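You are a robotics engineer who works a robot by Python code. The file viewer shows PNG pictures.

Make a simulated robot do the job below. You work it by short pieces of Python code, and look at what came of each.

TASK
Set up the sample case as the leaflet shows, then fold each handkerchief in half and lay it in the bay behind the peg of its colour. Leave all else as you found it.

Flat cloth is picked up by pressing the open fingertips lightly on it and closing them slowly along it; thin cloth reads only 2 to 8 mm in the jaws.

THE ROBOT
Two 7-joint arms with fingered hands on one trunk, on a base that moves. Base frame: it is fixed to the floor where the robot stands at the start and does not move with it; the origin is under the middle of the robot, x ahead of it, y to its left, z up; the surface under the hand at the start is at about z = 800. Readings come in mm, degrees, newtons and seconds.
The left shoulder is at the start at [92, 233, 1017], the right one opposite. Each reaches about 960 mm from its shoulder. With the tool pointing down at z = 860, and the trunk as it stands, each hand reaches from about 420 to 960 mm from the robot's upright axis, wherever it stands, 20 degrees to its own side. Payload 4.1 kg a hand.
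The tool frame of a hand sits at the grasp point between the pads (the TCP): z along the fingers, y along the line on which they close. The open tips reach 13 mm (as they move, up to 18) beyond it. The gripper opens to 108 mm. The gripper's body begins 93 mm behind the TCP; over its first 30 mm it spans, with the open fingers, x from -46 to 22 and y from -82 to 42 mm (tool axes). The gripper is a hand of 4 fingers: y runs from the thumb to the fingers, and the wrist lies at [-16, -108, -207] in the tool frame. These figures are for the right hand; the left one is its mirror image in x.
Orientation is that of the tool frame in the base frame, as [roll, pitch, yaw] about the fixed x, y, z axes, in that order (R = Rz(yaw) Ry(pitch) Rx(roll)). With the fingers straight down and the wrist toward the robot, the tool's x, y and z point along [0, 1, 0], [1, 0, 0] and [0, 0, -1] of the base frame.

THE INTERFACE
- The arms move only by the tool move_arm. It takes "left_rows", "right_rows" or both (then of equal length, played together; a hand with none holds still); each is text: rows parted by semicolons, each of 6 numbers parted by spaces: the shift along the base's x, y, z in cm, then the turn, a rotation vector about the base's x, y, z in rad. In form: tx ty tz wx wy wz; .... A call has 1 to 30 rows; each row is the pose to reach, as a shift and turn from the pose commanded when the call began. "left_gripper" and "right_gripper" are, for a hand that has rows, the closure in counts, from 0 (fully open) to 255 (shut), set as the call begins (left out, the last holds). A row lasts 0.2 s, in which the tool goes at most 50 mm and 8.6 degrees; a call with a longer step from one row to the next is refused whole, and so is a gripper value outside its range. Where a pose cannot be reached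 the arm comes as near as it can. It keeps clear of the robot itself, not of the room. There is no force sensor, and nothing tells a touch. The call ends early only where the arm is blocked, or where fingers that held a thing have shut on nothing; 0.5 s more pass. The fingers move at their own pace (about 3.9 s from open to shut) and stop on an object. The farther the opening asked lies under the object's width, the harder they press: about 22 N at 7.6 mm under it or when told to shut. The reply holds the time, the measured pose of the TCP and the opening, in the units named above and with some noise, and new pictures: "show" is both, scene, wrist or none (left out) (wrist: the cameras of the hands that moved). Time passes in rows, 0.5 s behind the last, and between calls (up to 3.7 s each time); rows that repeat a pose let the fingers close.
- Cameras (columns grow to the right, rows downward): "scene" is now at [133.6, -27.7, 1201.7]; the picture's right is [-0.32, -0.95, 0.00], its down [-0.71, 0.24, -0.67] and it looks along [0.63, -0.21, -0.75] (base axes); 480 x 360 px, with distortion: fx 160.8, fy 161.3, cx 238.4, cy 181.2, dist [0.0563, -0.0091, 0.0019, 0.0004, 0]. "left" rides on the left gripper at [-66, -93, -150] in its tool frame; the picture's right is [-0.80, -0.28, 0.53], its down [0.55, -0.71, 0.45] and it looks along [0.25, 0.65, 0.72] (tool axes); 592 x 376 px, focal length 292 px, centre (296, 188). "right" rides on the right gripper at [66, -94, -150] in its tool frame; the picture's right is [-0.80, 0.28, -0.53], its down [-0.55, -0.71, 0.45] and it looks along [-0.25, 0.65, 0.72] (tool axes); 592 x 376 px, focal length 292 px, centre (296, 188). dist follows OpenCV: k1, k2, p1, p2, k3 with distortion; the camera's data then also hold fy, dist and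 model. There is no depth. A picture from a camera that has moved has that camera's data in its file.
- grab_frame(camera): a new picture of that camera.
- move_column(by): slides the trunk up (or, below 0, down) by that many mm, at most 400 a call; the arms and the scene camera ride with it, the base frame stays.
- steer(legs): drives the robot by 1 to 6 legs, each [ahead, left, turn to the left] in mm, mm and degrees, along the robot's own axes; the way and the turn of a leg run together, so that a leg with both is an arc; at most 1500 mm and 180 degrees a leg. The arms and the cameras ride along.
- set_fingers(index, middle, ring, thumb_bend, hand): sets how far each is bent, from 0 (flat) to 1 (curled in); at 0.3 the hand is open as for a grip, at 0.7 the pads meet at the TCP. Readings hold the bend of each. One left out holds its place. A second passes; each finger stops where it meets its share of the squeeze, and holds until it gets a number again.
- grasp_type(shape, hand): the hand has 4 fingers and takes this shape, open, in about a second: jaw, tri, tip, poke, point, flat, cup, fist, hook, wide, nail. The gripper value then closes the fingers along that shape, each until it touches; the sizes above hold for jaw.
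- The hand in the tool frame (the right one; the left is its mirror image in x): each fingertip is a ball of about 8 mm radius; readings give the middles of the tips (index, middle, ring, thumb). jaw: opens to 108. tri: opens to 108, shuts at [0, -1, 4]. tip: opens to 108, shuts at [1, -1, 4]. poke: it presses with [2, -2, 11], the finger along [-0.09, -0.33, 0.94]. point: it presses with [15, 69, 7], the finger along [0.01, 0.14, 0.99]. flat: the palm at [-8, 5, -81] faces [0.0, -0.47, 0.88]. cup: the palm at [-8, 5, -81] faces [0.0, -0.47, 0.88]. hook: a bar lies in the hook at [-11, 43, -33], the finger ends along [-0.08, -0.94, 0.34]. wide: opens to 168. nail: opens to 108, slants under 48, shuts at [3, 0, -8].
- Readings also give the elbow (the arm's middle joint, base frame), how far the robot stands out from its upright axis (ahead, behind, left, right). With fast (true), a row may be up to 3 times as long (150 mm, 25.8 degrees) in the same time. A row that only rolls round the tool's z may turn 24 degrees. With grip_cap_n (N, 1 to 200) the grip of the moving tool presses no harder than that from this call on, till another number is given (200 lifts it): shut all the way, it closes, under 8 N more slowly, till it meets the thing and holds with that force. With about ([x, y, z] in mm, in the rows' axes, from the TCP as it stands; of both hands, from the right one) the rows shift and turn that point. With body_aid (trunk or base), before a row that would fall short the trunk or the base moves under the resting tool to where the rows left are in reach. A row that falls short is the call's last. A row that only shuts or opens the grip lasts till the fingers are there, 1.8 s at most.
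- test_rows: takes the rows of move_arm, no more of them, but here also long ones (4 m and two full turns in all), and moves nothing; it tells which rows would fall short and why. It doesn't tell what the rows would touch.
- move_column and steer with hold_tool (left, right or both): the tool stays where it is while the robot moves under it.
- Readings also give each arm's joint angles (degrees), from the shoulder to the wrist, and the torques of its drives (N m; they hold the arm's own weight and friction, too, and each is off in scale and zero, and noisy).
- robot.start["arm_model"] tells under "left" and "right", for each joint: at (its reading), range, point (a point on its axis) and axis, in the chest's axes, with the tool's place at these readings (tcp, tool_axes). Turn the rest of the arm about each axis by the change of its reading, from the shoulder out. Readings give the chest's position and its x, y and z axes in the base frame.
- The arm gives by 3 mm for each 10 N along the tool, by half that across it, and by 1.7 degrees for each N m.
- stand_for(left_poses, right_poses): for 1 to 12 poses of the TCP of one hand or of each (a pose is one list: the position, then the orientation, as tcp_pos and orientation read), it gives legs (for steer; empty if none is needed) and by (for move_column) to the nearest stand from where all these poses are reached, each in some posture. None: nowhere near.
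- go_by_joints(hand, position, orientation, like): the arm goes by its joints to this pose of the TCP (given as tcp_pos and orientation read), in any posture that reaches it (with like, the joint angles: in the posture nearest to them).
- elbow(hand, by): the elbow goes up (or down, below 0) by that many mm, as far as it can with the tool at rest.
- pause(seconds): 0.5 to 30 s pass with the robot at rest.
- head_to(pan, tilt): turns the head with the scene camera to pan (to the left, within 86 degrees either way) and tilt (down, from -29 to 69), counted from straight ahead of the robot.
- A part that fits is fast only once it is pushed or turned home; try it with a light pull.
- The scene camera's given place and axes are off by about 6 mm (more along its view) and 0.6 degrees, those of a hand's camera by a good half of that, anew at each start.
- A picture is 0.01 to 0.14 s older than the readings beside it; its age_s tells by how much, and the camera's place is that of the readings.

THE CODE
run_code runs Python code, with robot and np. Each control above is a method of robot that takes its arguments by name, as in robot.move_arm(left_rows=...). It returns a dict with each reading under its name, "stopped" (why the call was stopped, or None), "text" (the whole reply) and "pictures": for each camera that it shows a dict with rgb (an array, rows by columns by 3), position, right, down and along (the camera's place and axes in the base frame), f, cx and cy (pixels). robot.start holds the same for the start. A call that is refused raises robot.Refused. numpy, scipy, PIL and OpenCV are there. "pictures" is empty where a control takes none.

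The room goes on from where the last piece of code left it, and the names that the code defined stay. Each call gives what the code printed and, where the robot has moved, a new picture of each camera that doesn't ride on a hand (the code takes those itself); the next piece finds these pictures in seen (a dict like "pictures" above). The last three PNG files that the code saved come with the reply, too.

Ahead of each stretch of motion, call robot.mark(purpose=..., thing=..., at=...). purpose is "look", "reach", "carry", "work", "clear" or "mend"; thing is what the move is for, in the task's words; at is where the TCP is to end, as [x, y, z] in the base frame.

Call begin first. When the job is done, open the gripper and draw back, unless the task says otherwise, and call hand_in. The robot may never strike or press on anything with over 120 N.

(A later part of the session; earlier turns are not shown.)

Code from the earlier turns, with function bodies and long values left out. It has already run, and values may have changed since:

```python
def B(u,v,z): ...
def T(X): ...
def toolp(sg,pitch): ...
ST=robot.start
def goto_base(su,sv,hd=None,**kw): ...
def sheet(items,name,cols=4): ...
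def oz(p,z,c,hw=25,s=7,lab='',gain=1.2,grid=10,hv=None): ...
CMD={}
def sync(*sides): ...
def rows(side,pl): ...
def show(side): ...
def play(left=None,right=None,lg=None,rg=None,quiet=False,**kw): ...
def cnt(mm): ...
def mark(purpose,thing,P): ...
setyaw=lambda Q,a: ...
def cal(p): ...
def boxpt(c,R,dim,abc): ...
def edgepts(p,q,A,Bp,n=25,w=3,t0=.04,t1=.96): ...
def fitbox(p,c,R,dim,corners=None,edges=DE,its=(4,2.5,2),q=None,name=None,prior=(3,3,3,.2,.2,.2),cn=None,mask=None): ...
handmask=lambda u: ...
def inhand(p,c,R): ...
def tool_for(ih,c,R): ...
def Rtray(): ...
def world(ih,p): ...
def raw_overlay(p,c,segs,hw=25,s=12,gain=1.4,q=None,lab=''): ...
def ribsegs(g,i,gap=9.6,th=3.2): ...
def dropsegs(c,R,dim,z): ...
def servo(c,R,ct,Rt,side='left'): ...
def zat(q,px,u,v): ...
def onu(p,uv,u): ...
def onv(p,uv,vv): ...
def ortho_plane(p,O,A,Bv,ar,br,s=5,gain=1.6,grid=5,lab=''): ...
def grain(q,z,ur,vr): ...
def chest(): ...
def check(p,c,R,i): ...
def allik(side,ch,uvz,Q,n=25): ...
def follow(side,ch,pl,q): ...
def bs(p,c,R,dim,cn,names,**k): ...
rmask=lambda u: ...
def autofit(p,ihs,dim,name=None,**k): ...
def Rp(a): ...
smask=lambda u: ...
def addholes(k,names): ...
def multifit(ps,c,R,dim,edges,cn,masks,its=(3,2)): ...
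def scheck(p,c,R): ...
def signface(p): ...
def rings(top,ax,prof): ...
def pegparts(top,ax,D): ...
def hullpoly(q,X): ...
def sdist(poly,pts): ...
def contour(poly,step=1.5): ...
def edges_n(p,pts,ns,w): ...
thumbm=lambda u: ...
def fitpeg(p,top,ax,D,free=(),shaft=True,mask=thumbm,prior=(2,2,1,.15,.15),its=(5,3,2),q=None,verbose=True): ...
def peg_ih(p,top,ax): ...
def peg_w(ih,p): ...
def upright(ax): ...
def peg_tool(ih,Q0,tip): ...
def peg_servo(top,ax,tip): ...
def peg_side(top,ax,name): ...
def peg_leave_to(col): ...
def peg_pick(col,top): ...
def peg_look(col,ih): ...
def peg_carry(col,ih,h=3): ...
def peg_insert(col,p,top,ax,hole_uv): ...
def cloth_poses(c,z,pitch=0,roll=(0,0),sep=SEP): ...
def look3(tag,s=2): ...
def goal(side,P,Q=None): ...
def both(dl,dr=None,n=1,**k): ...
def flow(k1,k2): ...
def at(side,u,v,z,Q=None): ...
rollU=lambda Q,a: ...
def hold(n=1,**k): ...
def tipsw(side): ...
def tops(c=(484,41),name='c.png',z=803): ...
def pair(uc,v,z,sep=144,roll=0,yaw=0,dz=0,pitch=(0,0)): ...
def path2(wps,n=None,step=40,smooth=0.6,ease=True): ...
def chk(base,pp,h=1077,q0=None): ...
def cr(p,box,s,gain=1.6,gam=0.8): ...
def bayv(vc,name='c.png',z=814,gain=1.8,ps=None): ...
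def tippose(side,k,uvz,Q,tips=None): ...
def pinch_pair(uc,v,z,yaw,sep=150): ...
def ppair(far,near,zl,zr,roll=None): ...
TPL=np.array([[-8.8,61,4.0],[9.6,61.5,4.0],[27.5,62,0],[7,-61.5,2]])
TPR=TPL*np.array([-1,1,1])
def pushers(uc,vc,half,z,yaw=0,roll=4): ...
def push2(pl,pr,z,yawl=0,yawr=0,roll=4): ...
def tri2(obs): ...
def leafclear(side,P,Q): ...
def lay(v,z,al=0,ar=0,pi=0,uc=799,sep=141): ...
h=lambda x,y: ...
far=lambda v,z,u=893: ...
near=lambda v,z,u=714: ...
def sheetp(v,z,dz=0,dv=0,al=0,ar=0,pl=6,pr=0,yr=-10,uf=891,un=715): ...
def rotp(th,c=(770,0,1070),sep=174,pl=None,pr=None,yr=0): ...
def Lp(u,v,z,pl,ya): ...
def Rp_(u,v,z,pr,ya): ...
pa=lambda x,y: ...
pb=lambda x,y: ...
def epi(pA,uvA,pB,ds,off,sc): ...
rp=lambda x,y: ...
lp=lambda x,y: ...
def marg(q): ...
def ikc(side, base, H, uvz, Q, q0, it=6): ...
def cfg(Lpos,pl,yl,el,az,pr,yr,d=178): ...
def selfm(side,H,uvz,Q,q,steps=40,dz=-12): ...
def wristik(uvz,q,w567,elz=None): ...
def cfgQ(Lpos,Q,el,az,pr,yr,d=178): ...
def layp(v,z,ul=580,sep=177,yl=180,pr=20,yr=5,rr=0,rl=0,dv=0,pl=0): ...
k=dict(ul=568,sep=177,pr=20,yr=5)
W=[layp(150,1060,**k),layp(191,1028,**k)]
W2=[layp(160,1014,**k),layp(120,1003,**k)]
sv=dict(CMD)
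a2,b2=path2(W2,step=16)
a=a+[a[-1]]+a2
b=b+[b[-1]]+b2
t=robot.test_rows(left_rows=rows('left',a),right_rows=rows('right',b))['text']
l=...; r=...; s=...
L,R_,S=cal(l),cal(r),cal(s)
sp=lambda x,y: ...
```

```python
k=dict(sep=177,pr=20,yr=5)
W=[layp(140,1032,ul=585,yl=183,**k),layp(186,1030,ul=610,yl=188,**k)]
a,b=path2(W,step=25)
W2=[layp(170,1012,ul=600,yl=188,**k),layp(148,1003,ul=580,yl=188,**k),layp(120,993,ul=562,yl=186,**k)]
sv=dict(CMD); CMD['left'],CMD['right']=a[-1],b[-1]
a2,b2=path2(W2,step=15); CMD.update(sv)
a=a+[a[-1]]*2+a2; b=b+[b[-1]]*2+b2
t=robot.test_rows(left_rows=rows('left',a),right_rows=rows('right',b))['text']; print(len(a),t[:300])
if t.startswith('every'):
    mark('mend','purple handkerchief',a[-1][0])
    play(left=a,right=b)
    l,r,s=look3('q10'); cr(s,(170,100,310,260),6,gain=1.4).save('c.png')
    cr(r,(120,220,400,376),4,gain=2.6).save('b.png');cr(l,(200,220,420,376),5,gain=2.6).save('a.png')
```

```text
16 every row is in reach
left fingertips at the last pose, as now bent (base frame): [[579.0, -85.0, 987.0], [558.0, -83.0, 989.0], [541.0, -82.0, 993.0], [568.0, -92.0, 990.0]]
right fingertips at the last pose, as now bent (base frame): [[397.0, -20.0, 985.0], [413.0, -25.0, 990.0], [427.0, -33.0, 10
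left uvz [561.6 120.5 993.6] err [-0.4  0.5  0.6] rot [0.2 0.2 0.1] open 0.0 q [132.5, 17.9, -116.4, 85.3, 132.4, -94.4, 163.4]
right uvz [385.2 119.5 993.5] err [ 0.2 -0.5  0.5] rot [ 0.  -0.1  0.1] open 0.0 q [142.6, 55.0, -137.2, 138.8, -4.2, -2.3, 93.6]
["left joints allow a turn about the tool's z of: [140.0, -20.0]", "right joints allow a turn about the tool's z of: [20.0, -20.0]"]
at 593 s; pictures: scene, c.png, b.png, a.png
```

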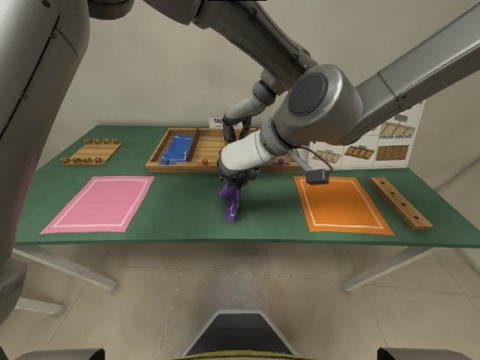

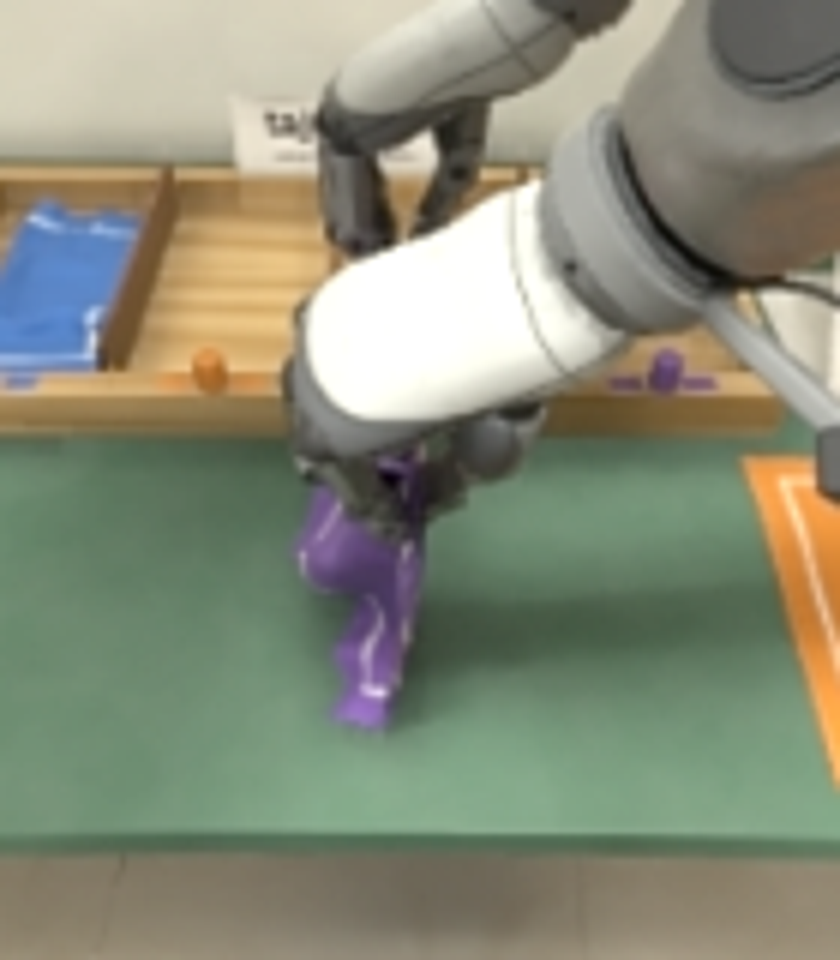

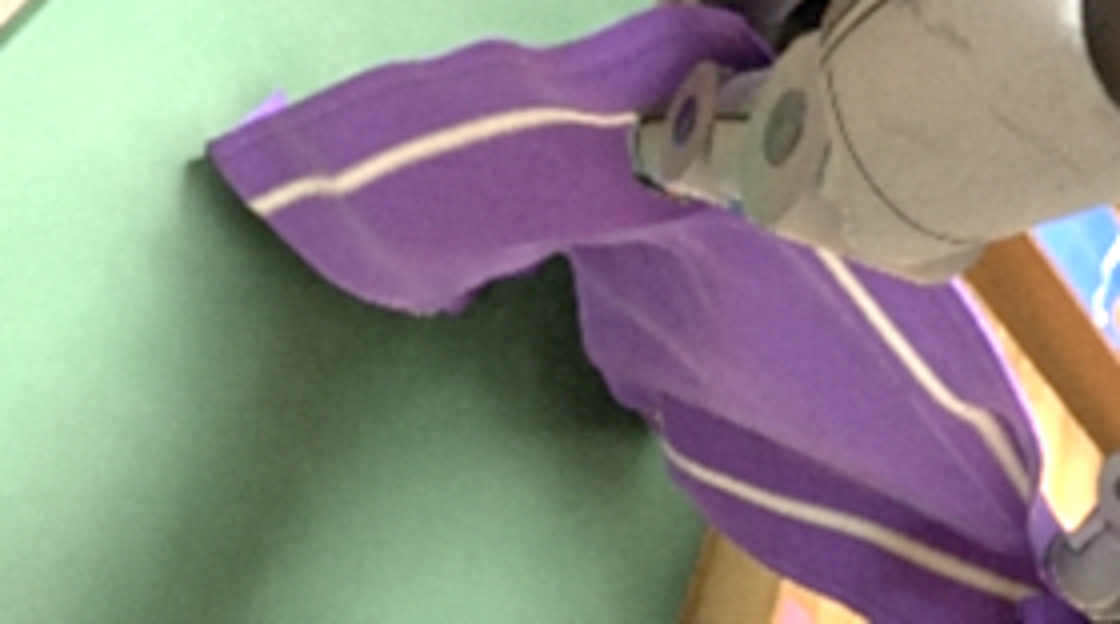

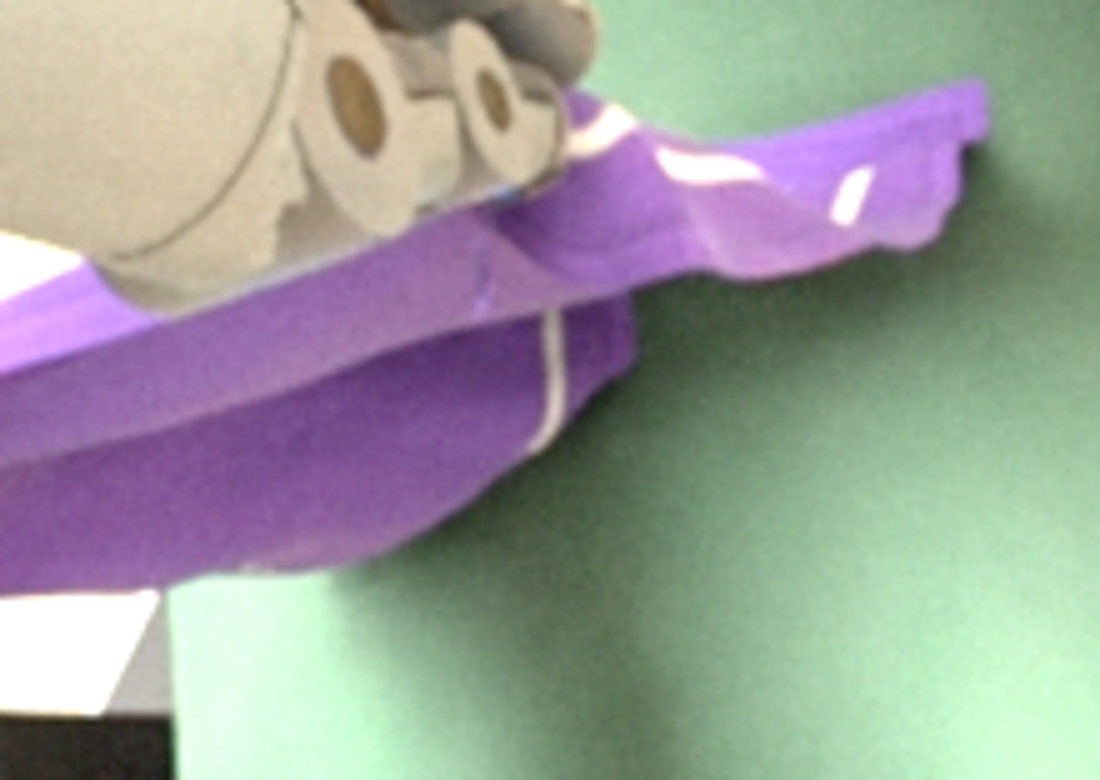

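```python
k=dict(sep=177,yr=5)
W=[layp(65,977,ul=562,yl=184,pr=20,**k),layp(15,940,ul=563,yl=182,pr=18,rr=4,**k),layp(-25,888,ul=564,yl=180,pr=15,rr=10,**k),layp(-50,845,ul=565,yl=178,pr=12,rr=16,**k),layp(-60,823,ul=565,yl=177,pr=10,rr=20,**k)]
a,b=path2(W,step=22)
t=robot.test_rows(left_rows=rows('left',a),right_rows=rows('right',b))['text']; print(len(a),t[:400])
if t.startswith('every'):
    mark('mend','purple handkerchief',a[-1][0])
    play(left=a,right=b)
    l,r,s=look3('q11'); cr(s,(170,130,320,260),6,gain=1.4).save('c.png')
```

```text
14 left hand would fall short: row 10, 11, 12, 13, 14 (row 10: the arm would meet the robot's body; short by 9.0 mm and 0.0 degrees; no clear posture reaches the last pose from here; it does with the base 0.0 mm ahead and -100.0 to the left; it does with the tool turned by [-27.0, 12.0, 0.0] degrees about the base axes; with body_aid the robot looks for a place from which the rows are in reach)
left
at 593 s; pictures: scene
```

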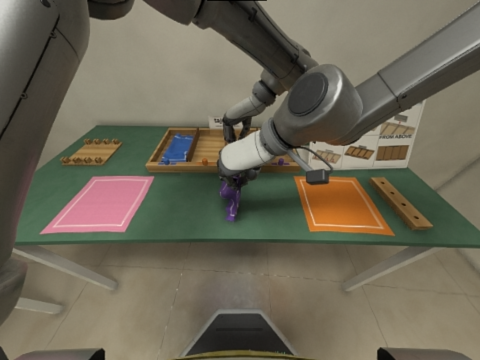

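```python
mark('mend','purple handkerchief',B(565,-60,823))
goto_base(-36,50); sync(); show('left'); show('right')
v0=T(CMD['left'][0])[1]; print(v0)
k=dict(sep=177,yr=5)
W=[layp(15,945,ul=563,yl=184,pr=18,rr=4,**k),layp(-22,890,ul=564,yl=182,pr=15,rr=10,rl=-3,**k),layp(-46,845,ul=565,yl=180,pr=12,rr=16,rl=-5,**k),layp(-56,823,ul=565,yl=180,pr=10,rr=20,rl=-5,**k)]
a,b=path2(W,step=22)
t=robot.test_rows(left_rows=rows('left',a),right_rows=rows('right',b))['text']; print(len(a),t[:400])
if t.startswith('every'):
    play(left=a,right=b)
l,r,s=look3('q11'); cr(s,(170,130,320,260),6,gain=1.4).save('c.png')
```

```text
base [-31.3  50.2] -20.8
left uvz [561.6  55.1 993.2] err [0. 0. 0.] rot [0. 0. 0.] open 0.0 q [132.5, 17.9, -116.4, 85.4, 132.4, -94.3, 163.4]
right uvz [385.2  53.9 992.6] err [0. 0. 0.] rot [0. 0. 0.] open 0.0 q [142.5, 55.0, -137.2, 138.9, -4.2, -2.4, 93.6]
55.10181666336252
11 every row is in reach
left fingertips at the last pose, as now bent (base frame): [[519.0, -253.0, 816.0], [499.0, -249.0, 818.0], [482.0, -246.0, 823.0], [508.0, -259.0, 820.0]]
right fingertips at the last pose, as now bent (base frame): [[336.0, -183.0, 818.0], [353.0, -189.0, 821.0], [367.0, -200.0, 827.0], [340.0, -194.0, 818.0]]
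left uvz [564.3 -56.8 823.7] err [-0.7 -0.8  0.7] rot [ 0.1 -0.1  0.2] open 0.0 q [115.8, 1.9, -111.7, 73.7, 120.4, -86.7, 169.4]
right uvz [388.  -57.8 822.4] err [-0.  -1.8 -0.6] rot [ 0.3 -0.1 -0.1] open 0.0 q [71.8, 79.1, -105.1, 132.5, -19.6, 8.5, 67.4]
["left joints allow a turn about the tool's z of: [320.0, 0.0]", "right joints allow a turn about the tool's z of: [40.0, -20.0]"]
at 598 s; pictures: scene, a.png, b.png, c.png
```

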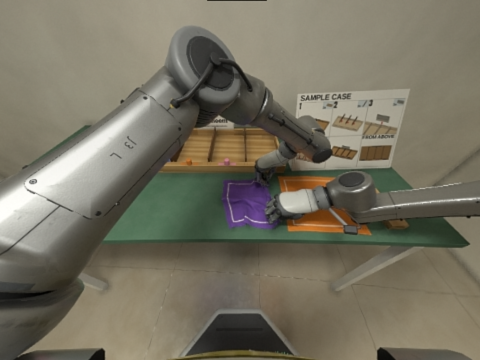

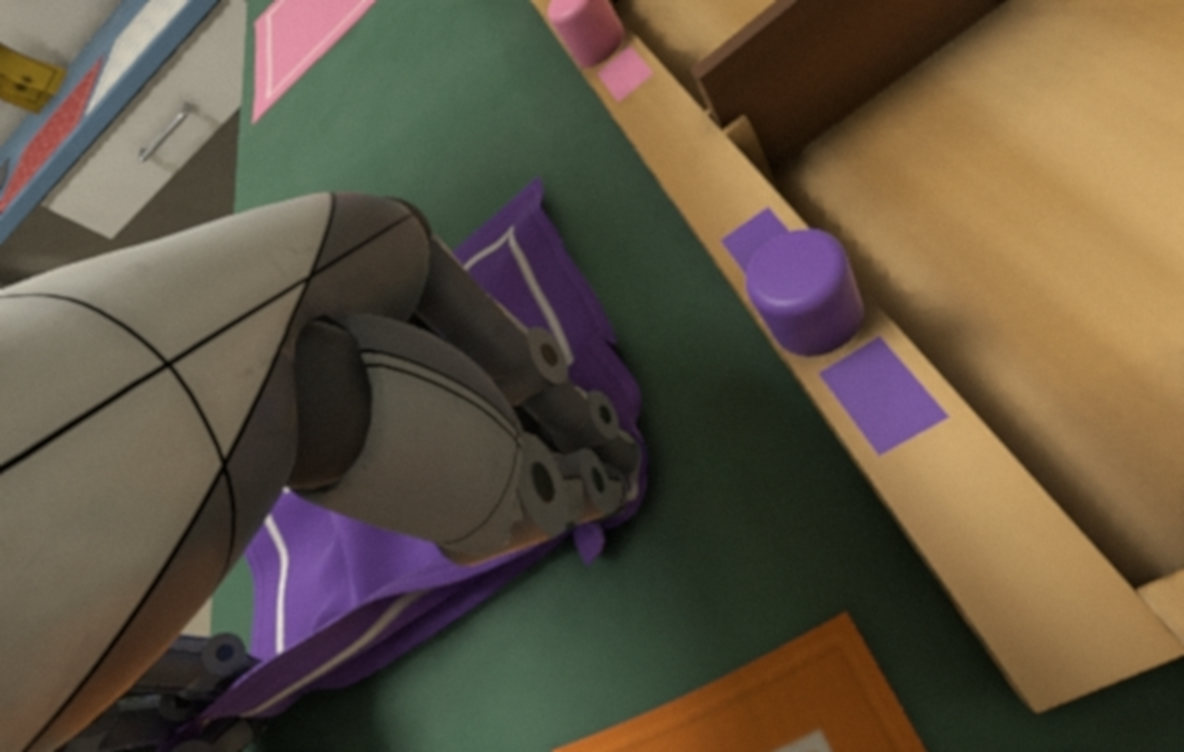

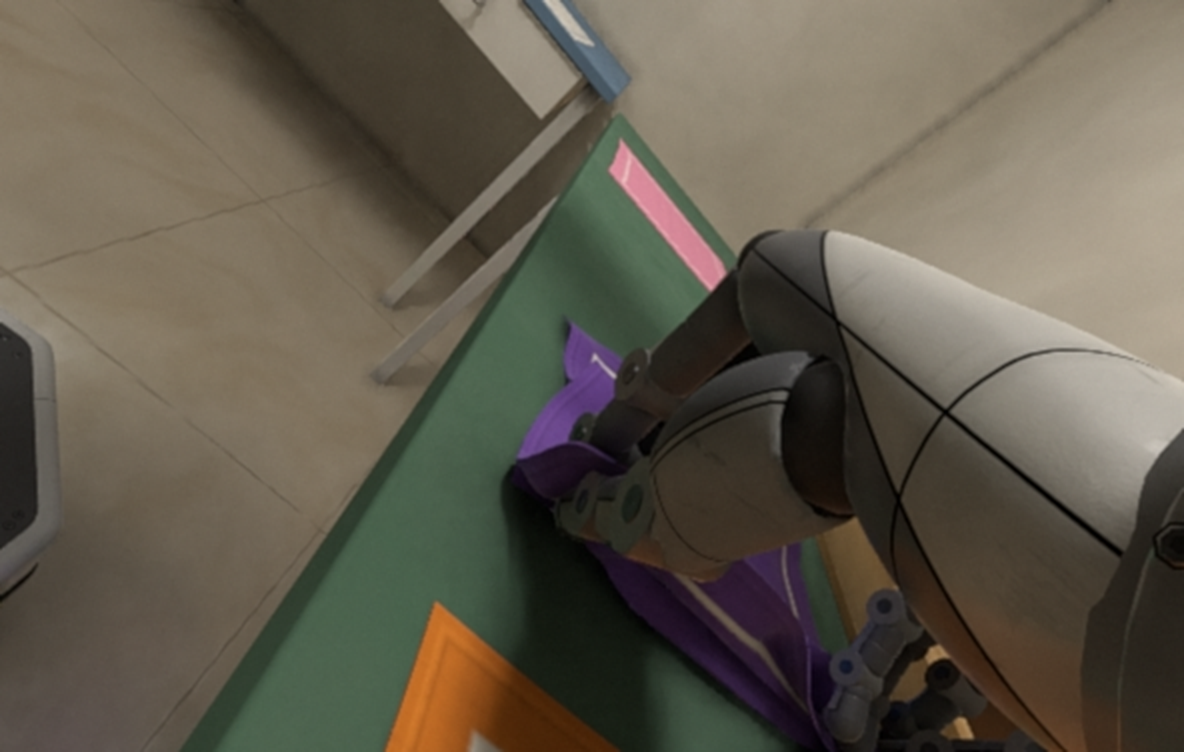

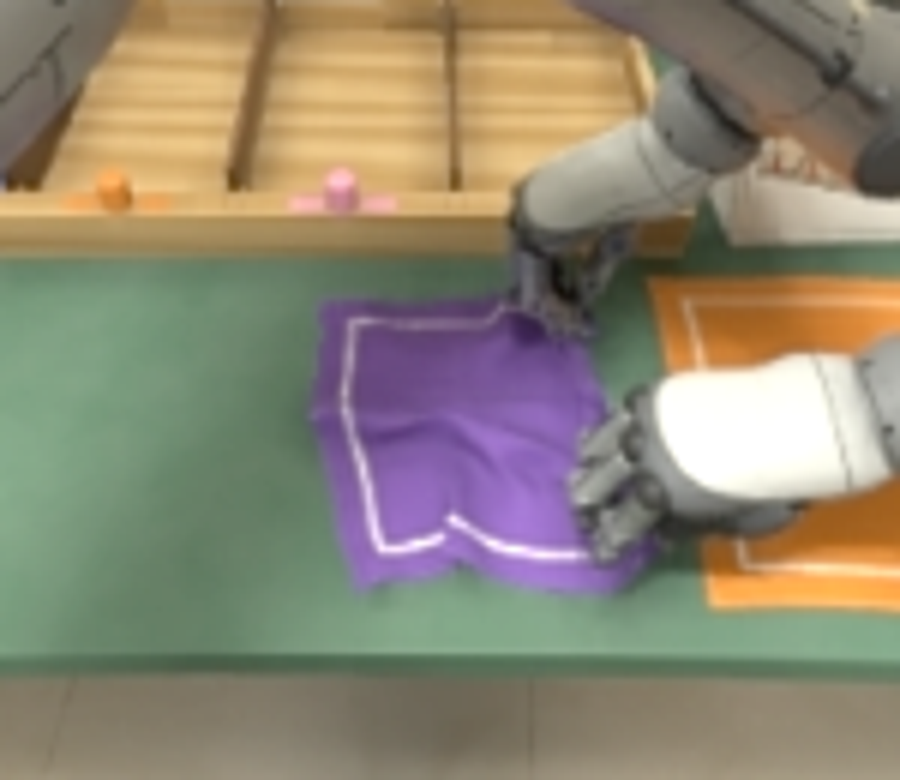

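```python
S=cal(s)
oz(S,803,(480,30),hw=160,hv=170,s=3,grid=20).save('c.png')
```

```text
at 598 s; pictures: c.png
```

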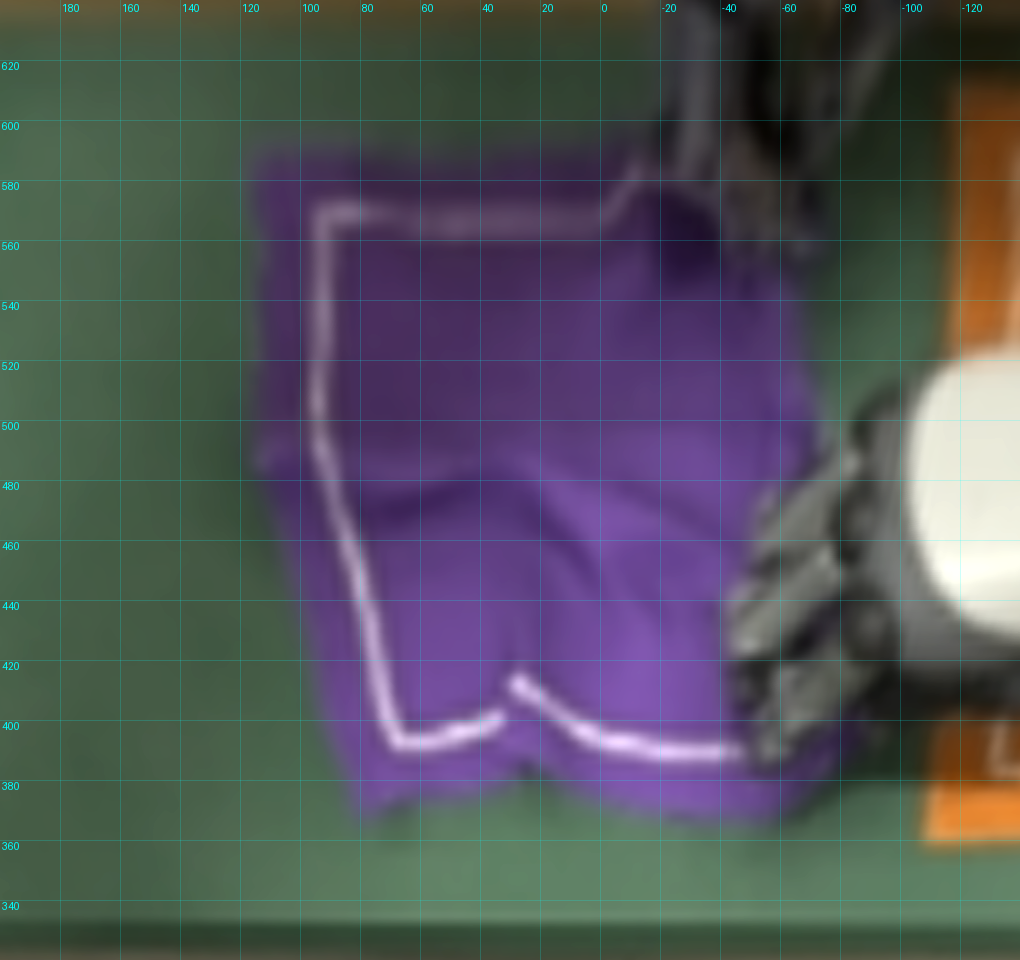

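```python
k=dict(sep=177,yr=5)
W=[layp(-79,821,ul=565,yl=172,pr=8,rr=24,rl=-5,dv=-4,**k)]
a,b=path2(W,step=10)
t=robot.test_rows(left_rows=rows('left',a),right_rows=rows('right',b))['text']; print(len(a),t[:100])
if t.startswith('every'):
    mark('mend','purple handkerchief',a[-1][0])
    play(left=a,right=b)
    mark('clear','purple handkerchief',B(540,-60,920))
    W=[layp(-79,823,ul=565,yl=172,pr=8,rr=24,rl=-5,dv=-4,**k),layp(-80,835,ul=565,yl=170,pr=8,rr=22,rl=-5,dv=-8,**k),layp(-76,870,ul=562,yl=160,pr=8,rr=12,rl=-3,dv=-14,**k),layp(-50,930,ul=560,yl=135,pr=5,rr=0,rl=0,dv=-45,**k)]
    a,b=path2(W[1:],step=18); a=[W[0][0]]*4+a; b=[W[0][1]]*4+b
    t=robot.test_rows(left_rows=rows('left',a),right_rows=rows('right',b))['text']; print(len(a),t[:300])
    if t.startswith('every'): play(left=a,right=b,lg=cnt(36),rg=cnt(36))
l,r,s=look3('q12'); S=cal(s)
oz(S,803,(480,10),hw=160,hv=170,s=3,grid=20).save('c.png')
```

```text
5 every row is in reach
left fingertips at the last pose, as now bent (base frame): [[511.0, -276.0, 8
left uvz [564.9 -79.3 821.7] err [-0.1 -0.3  0.7] rot [ 0.2 -0.1  0.2] open 0.0 q [114.2, 0.5, -108.7, 73.4, 113.6, -87.9, 165.9]
right uvz [389.  -83.9 820.3] err [ 1.  -0.9 -0.7] rot [-0.1 -0.1 -0.2] open 0.0 q [62.8, 82.9, -97.3, 130.1, -15.2, 16.8, 61.3]
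["left joints allow a turn about the tool's z of: [270.0, 0.0]", "right joints allow a turn about the tool's z of: [40.0, -30.0]"]
12 every row is in reach
left fingertips at the last pose, as now bent (base frame): [[515.0, -254.0, 924.0], [503.0, -237.0, 926.0], [493.0, -223.0, 930.0], [503.0, -251.0, 927.0]]
right fingertips at the last pose, as now bent (base frame): [[316.0, -220.0, 924.0], [333.0, -226.0, 925.0], [349.0, -23
left uvz [560.3 -50.4 929.7] err [ 0.3 -0.4 -0.3] rot [-0.   0.3  0.2] open 36.6 q [125.5, 15.2, -107.0, 98.0, 99.1, -81.3, 143.8]
right uvz [383.2 -94.5 930.2] err [0.2 0.5 0.2] rot [ 0.2  0.1 -0.2] open 36.0 q [117.6, 80.2, -126.6, 129.3, -41.6, 30.0, 114.2]
["left joints allow a turn about the tool's z of: [100.0, 0.0]", "right joints allow a turn about the tool's z of: [20.0, 0.0]"]
at 603 s; pictures: scene, a.png, b.png, c.png
```

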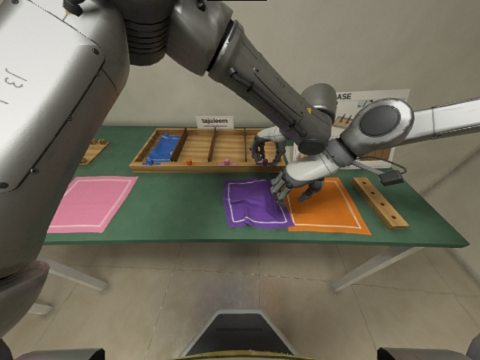

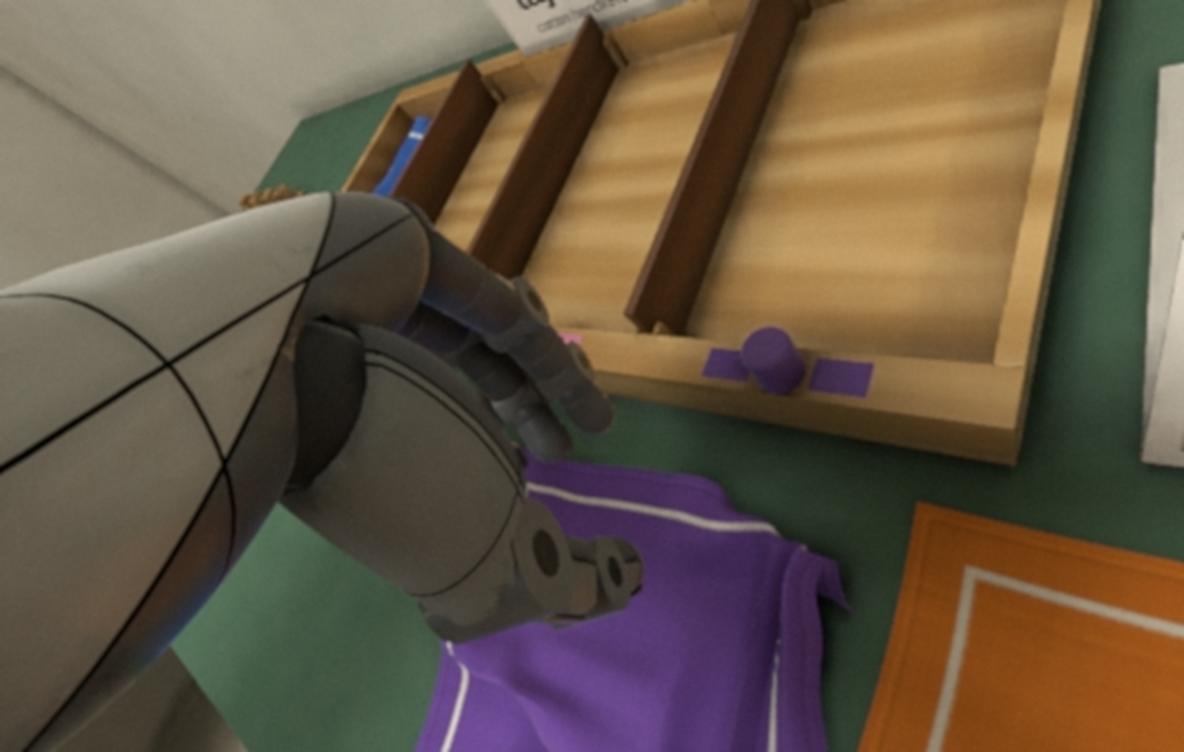

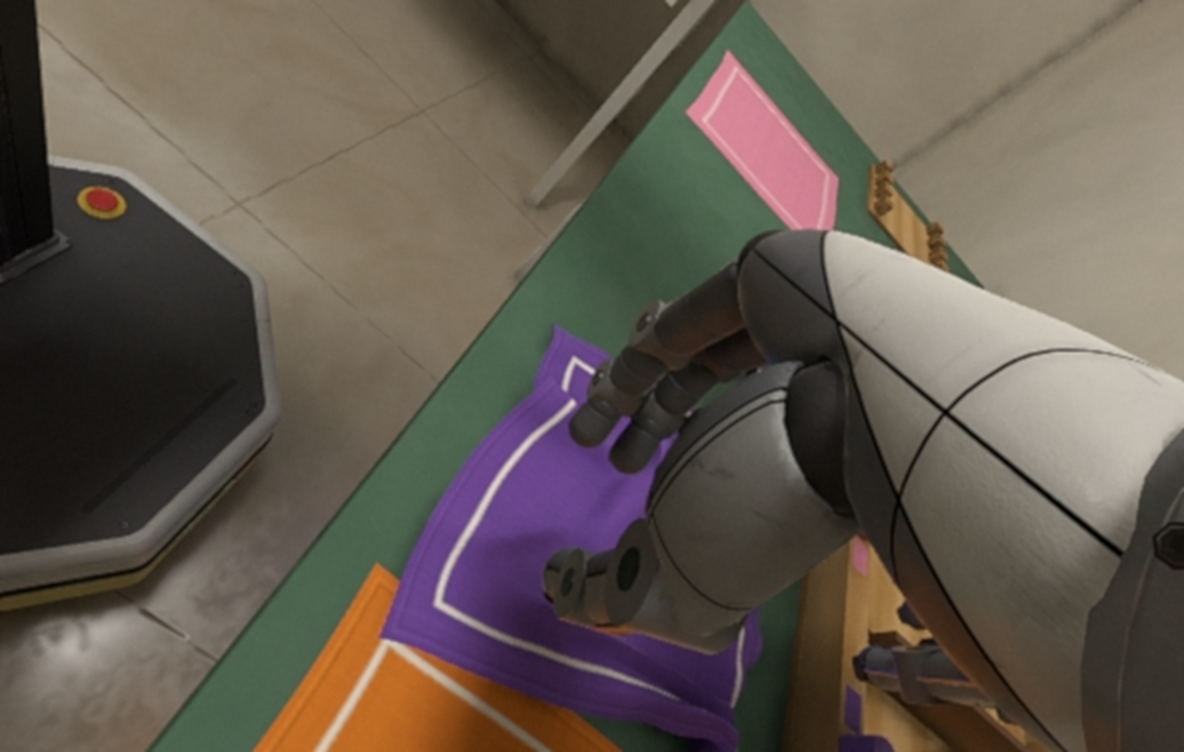

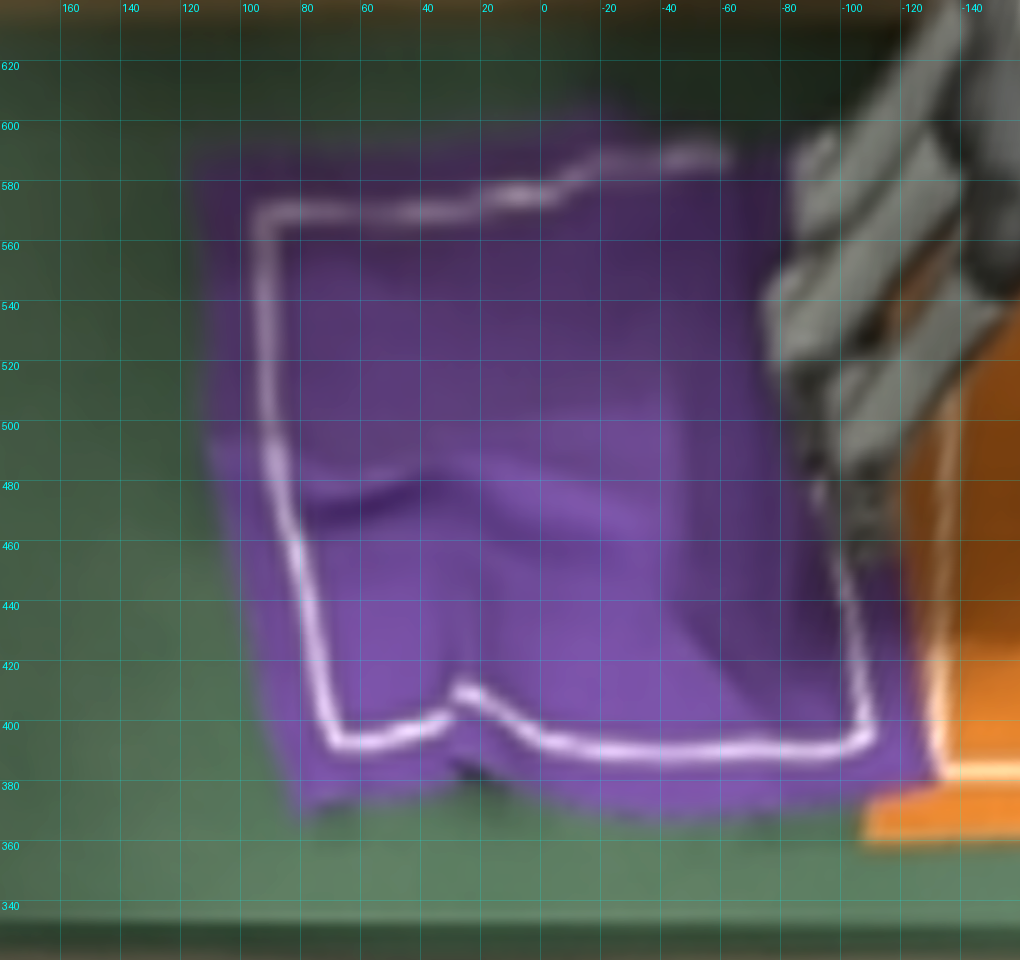

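```python
L,R_=cal(l),cal(r)
cr(l,(290,220,460,376),6,gain=2.4).save('a.png')
cr(r,(180,280,400,376),5,gain=2.4).save('b.png')
sheet([oz(L,804,(560,-50),hw=70,hv=80,s=4,grid=20,gain=1.8),oz(R_,804,(500,-50),hw=130,hv=100,s=3,grid=20,gain=1.8)]).save('c.png') if 'sheet' in globals() else None
```

```text
Traceback (most recent call last):
  File "code257", line 4, in <module>
    sheet([oz(L,804,(560,-50),hw=70,hv=80,s=4,grid=20,gain=1.8),oz(R_,804,(500,-50),hw=130,hv=100,s=3,grid=20,gain=1.8)]).save('c.png') if 'sheet' in globals() else None
    ~~~~~^^^^^^^^^^^^^^^^^^^^^^^^^^^^^^^^^^^^^^^^^^^^^^^^^^^^^^^^^^^^^^^^^^^^^^^^^^^^^^^^^^^^^^^^^^^^^^^^^^^^^^^^^^^^^^^^
TypeError: sheet() missing 1 required positional argument: 'name'
at 603 s; pictures: a.png, b.png
```

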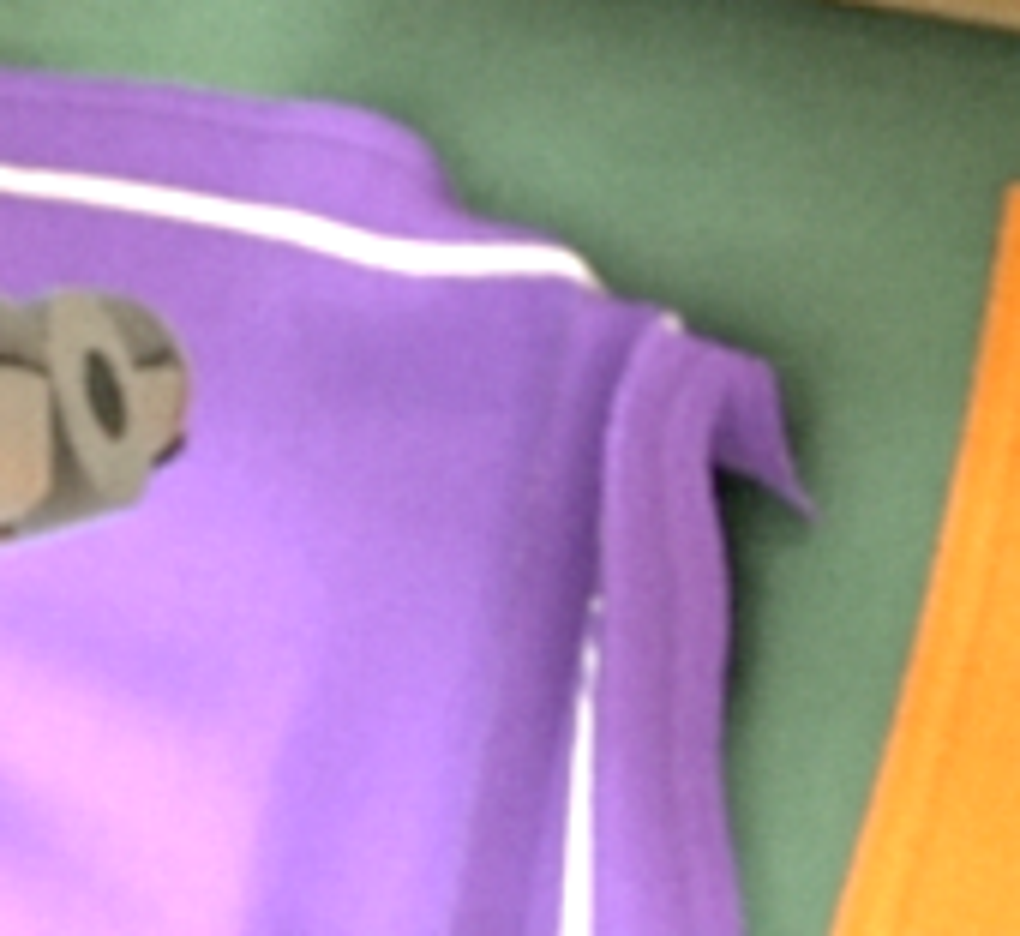

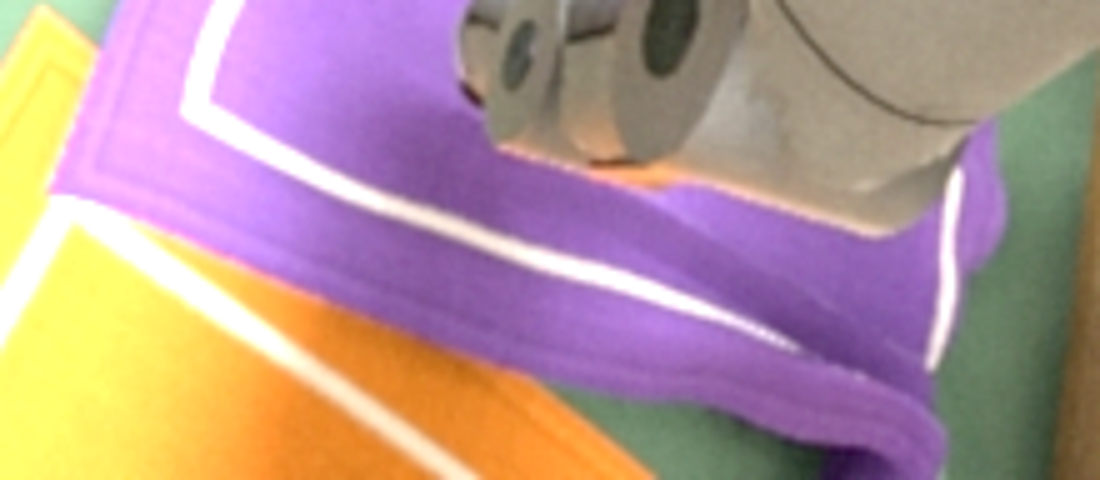

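```python
mark('reach','purple handkerchief',B(560,150,815))
goto_base(-28,102); sync()
A0,B0,A1,B1=(555,88),(390,68),(574,133),(382,133)
W=[(Lp(555,60,925,0,70),Rp_(390,-15,905,4,2)),push2(A0,B0,850,roll=7)]
a,b=path2(W,step=35)
t=robot.test_rows(left_rows=rows('left',a),right_rows=rows('right',b))['text']; print(len(a),t[:500])
print(TPL,TPR)
```

```text
base [-25.9 104.1] -21.2
20 every row is in reach
left fingertips at the last pose, as now bent (base frame): [[563.0, -84.0, 854.0], [580.0, -89.0, 854.0], [596.0, -97.0, 857.0], [591.0, -38.0, 862.0]]
right fingertips at the last pose, as now bent (base frame): [[376.0, -108.0, 854.0], [393.0, -115.0, 854.0], [410.0, -121.0, 858.0], [368.0, -160.0, 862.0]]
[[ -8.8  61.    4. ]
 [  9.6  61.5   4. ]
 [ 27.5  62.    0. ]
 [  7.  -61.5   2. ]] [[  8.8  61.    4. ]
 [ -9.6  61.5   4. ]
 [-27.5  62.    0. ]
 [ -7.  -61.5   2. ]]
at 604 s; pictures: scene
```

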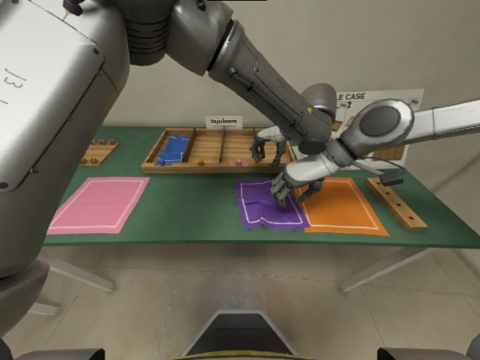

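```python
mark('mend','purple handkerchief',push2(A1,B1,807.5,roll=7)[0][0])
W=[(Lp(555,60,925,0,70),Rp_(390,-15,905,4,2)),push2(A0,B0,850,roll=7),push2(A0,B0,815,roll=7)]
a,b=path2(W,step=35)
play(left=a,right=b,lg=0,rg=0,quiet=True)
print(tipsw('left')[:2],tipsw('right')[:2])
W=[push2(A0,B0,807.3,roll=7),push2(A1,B1,807.3,roll=7)]
a,b=path2(W,step=10,smooth=0)
play(left=a,right=b)
print(tipsw('left')[:2],tipsw('right')[:2])
l,r,s=look3('q13'); S=cal(s)
oz(S,803,(480,20),hw=160,hv=170,s=3,grid=20).save('c.png')
```

```text
["left joints allow a turn about the tool's z of: [160.0, -10.0]", "right joints allow a turn about the tool's z of: [10.0, -360.0]"]
[[554.4  88.9 814.5]
 [572.8  88.6 815.2]] [[389.5  69.3 816. ]
 [408.   69.7 813.6]]
left uvz [582.8 193.7 820.4] err [-0.   0.7  1.7] rot [-0.4  0.2 -0.2] open 103.8 q [98.1, 52.4, -102.4, 104.6, 120.8, -38.4, -36.4]
right uvz [391.   73.9 820.2] err [0.2 1.  1.5] rot [ 0.6 -0.2 -0.3] open 103.8 q [116.8, 44.9, -134.2, 122.5, -41.0, 6.4, 132.8]
["left joints allow a turn about the tool's z of: [160.0, -10.0]", "right joints allow a turn about the tool's z of: [50.0, -360.0]"]
[[573.8 133.  809.1]
 [593.1 133.2 809.5]] [[381.9 134.4 809.9]
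 [401.2 136.1 809. ]]
at 611 s; pictures: scene, a.png, b.png, c.png
```

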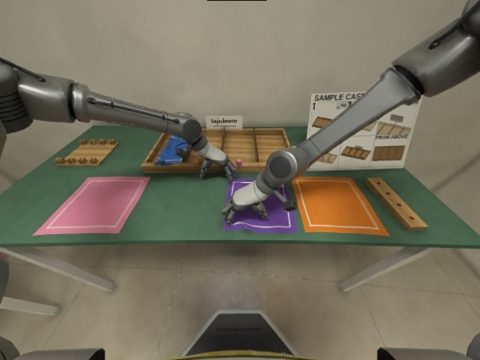

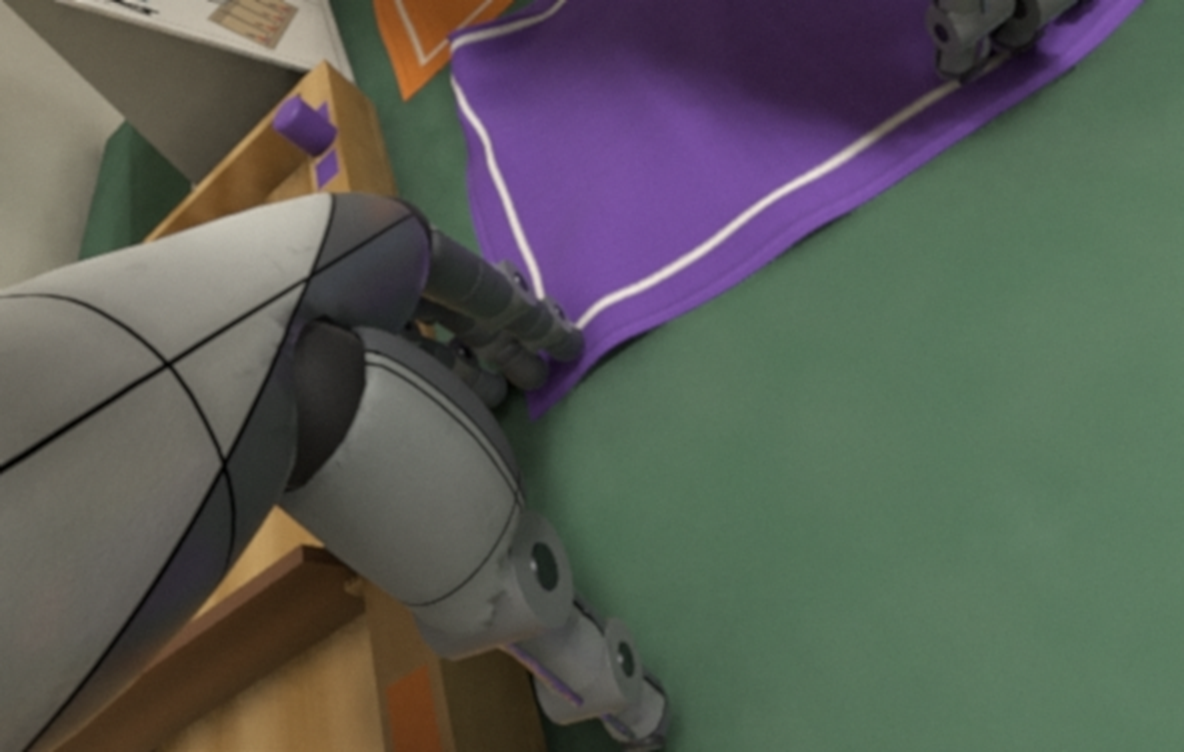

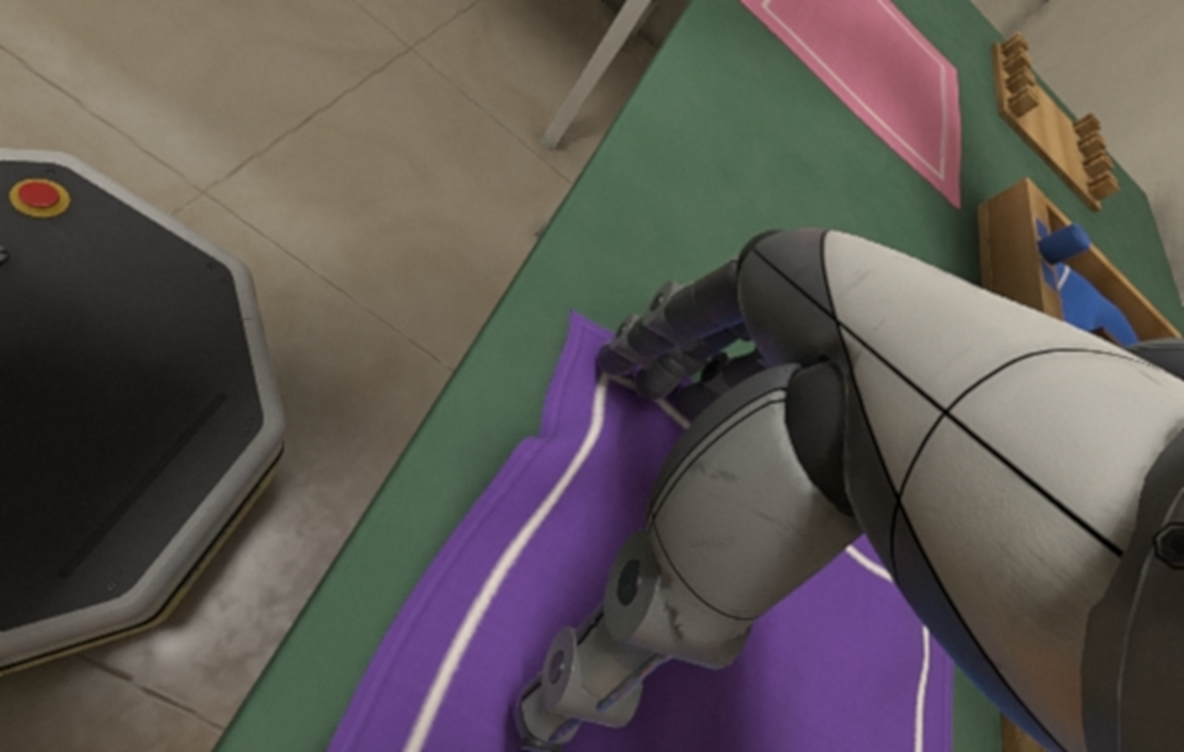

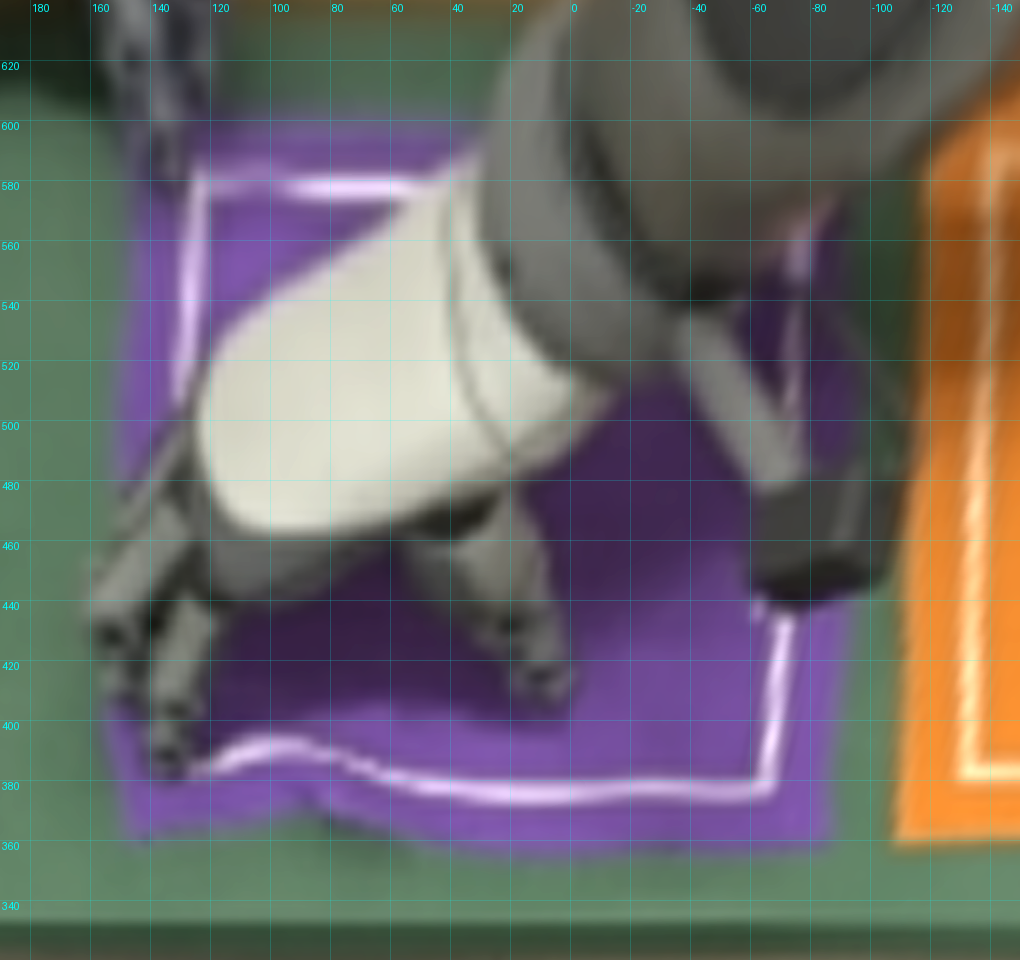

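```python
mark('reach','purple handkerchief',pushers(480,31,43,806.8,yaw=-3,roll=2.5)[0][0])
W=[push2(A1,B1,835,roll=7),push2((545,125),(405,60),862,roll=5),pushers(480,31,48,865,yaw=-3,roll=2.5)]
a,b=path2(W,step=30)
t=robot.test_rows(left_rows=rows('left',a),right_rows=rows('right',b))['text']; print(len(a),t[:300])
if t.startswith('every'): play(left=a,right=b)
l,r,s=look3('q14'); S=cal(s);L,R_=cal(l),cal(r)
oz(S,803,(480,20),hw=160,hv=170,s=3,grid=20).save('c.png')
oz(L,803,(480,20),hw=160,hv=170,s=3,grid=20,gain=1.6).save('a.png')
oz(R_,803,(480,20),hw=160,hv=170,s=3,grid=20,gain=1.6).save('b.png')
```

```text
9 every row is in reach
left fingertips at the last pose, as now bent (base frame): [[470.0, -95.0, 865.0], [488.0, -102.0, 865.0], [504.0, -111.0, 869.0], [535.0, 10.0, 872.0]]
right fingertips at the last pose, as now bent (base frame): [[432.0, -183.0, 865.0], [450.0, -188.0, 865.0], [466.0, -197.0
left uvz [485.6 140.9 871.8] err [0.1 1.2 0.1] rot [ 0.   0.1 -0.1] open 104.2 q [107.8, 55.6, -105.8, 124.2, 114.5, -28.1, -20.7]
right uvz [473.7 -77.4 872.2] err [-0.4  0.2  0.5] rot [-0.1  0.  -0.1] open 103.5 q [107.5, 73.6, -125.9, 113.1, -35.0, 32.7, 108.8]
["left joints allow a turn about the tool's z of: [180.0, -10.0]", "right joints allow a turn about the tool's z of: [30.0, -310.0]"]
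at 613 s; pictures: scene, c.png, a.png, b.png
```

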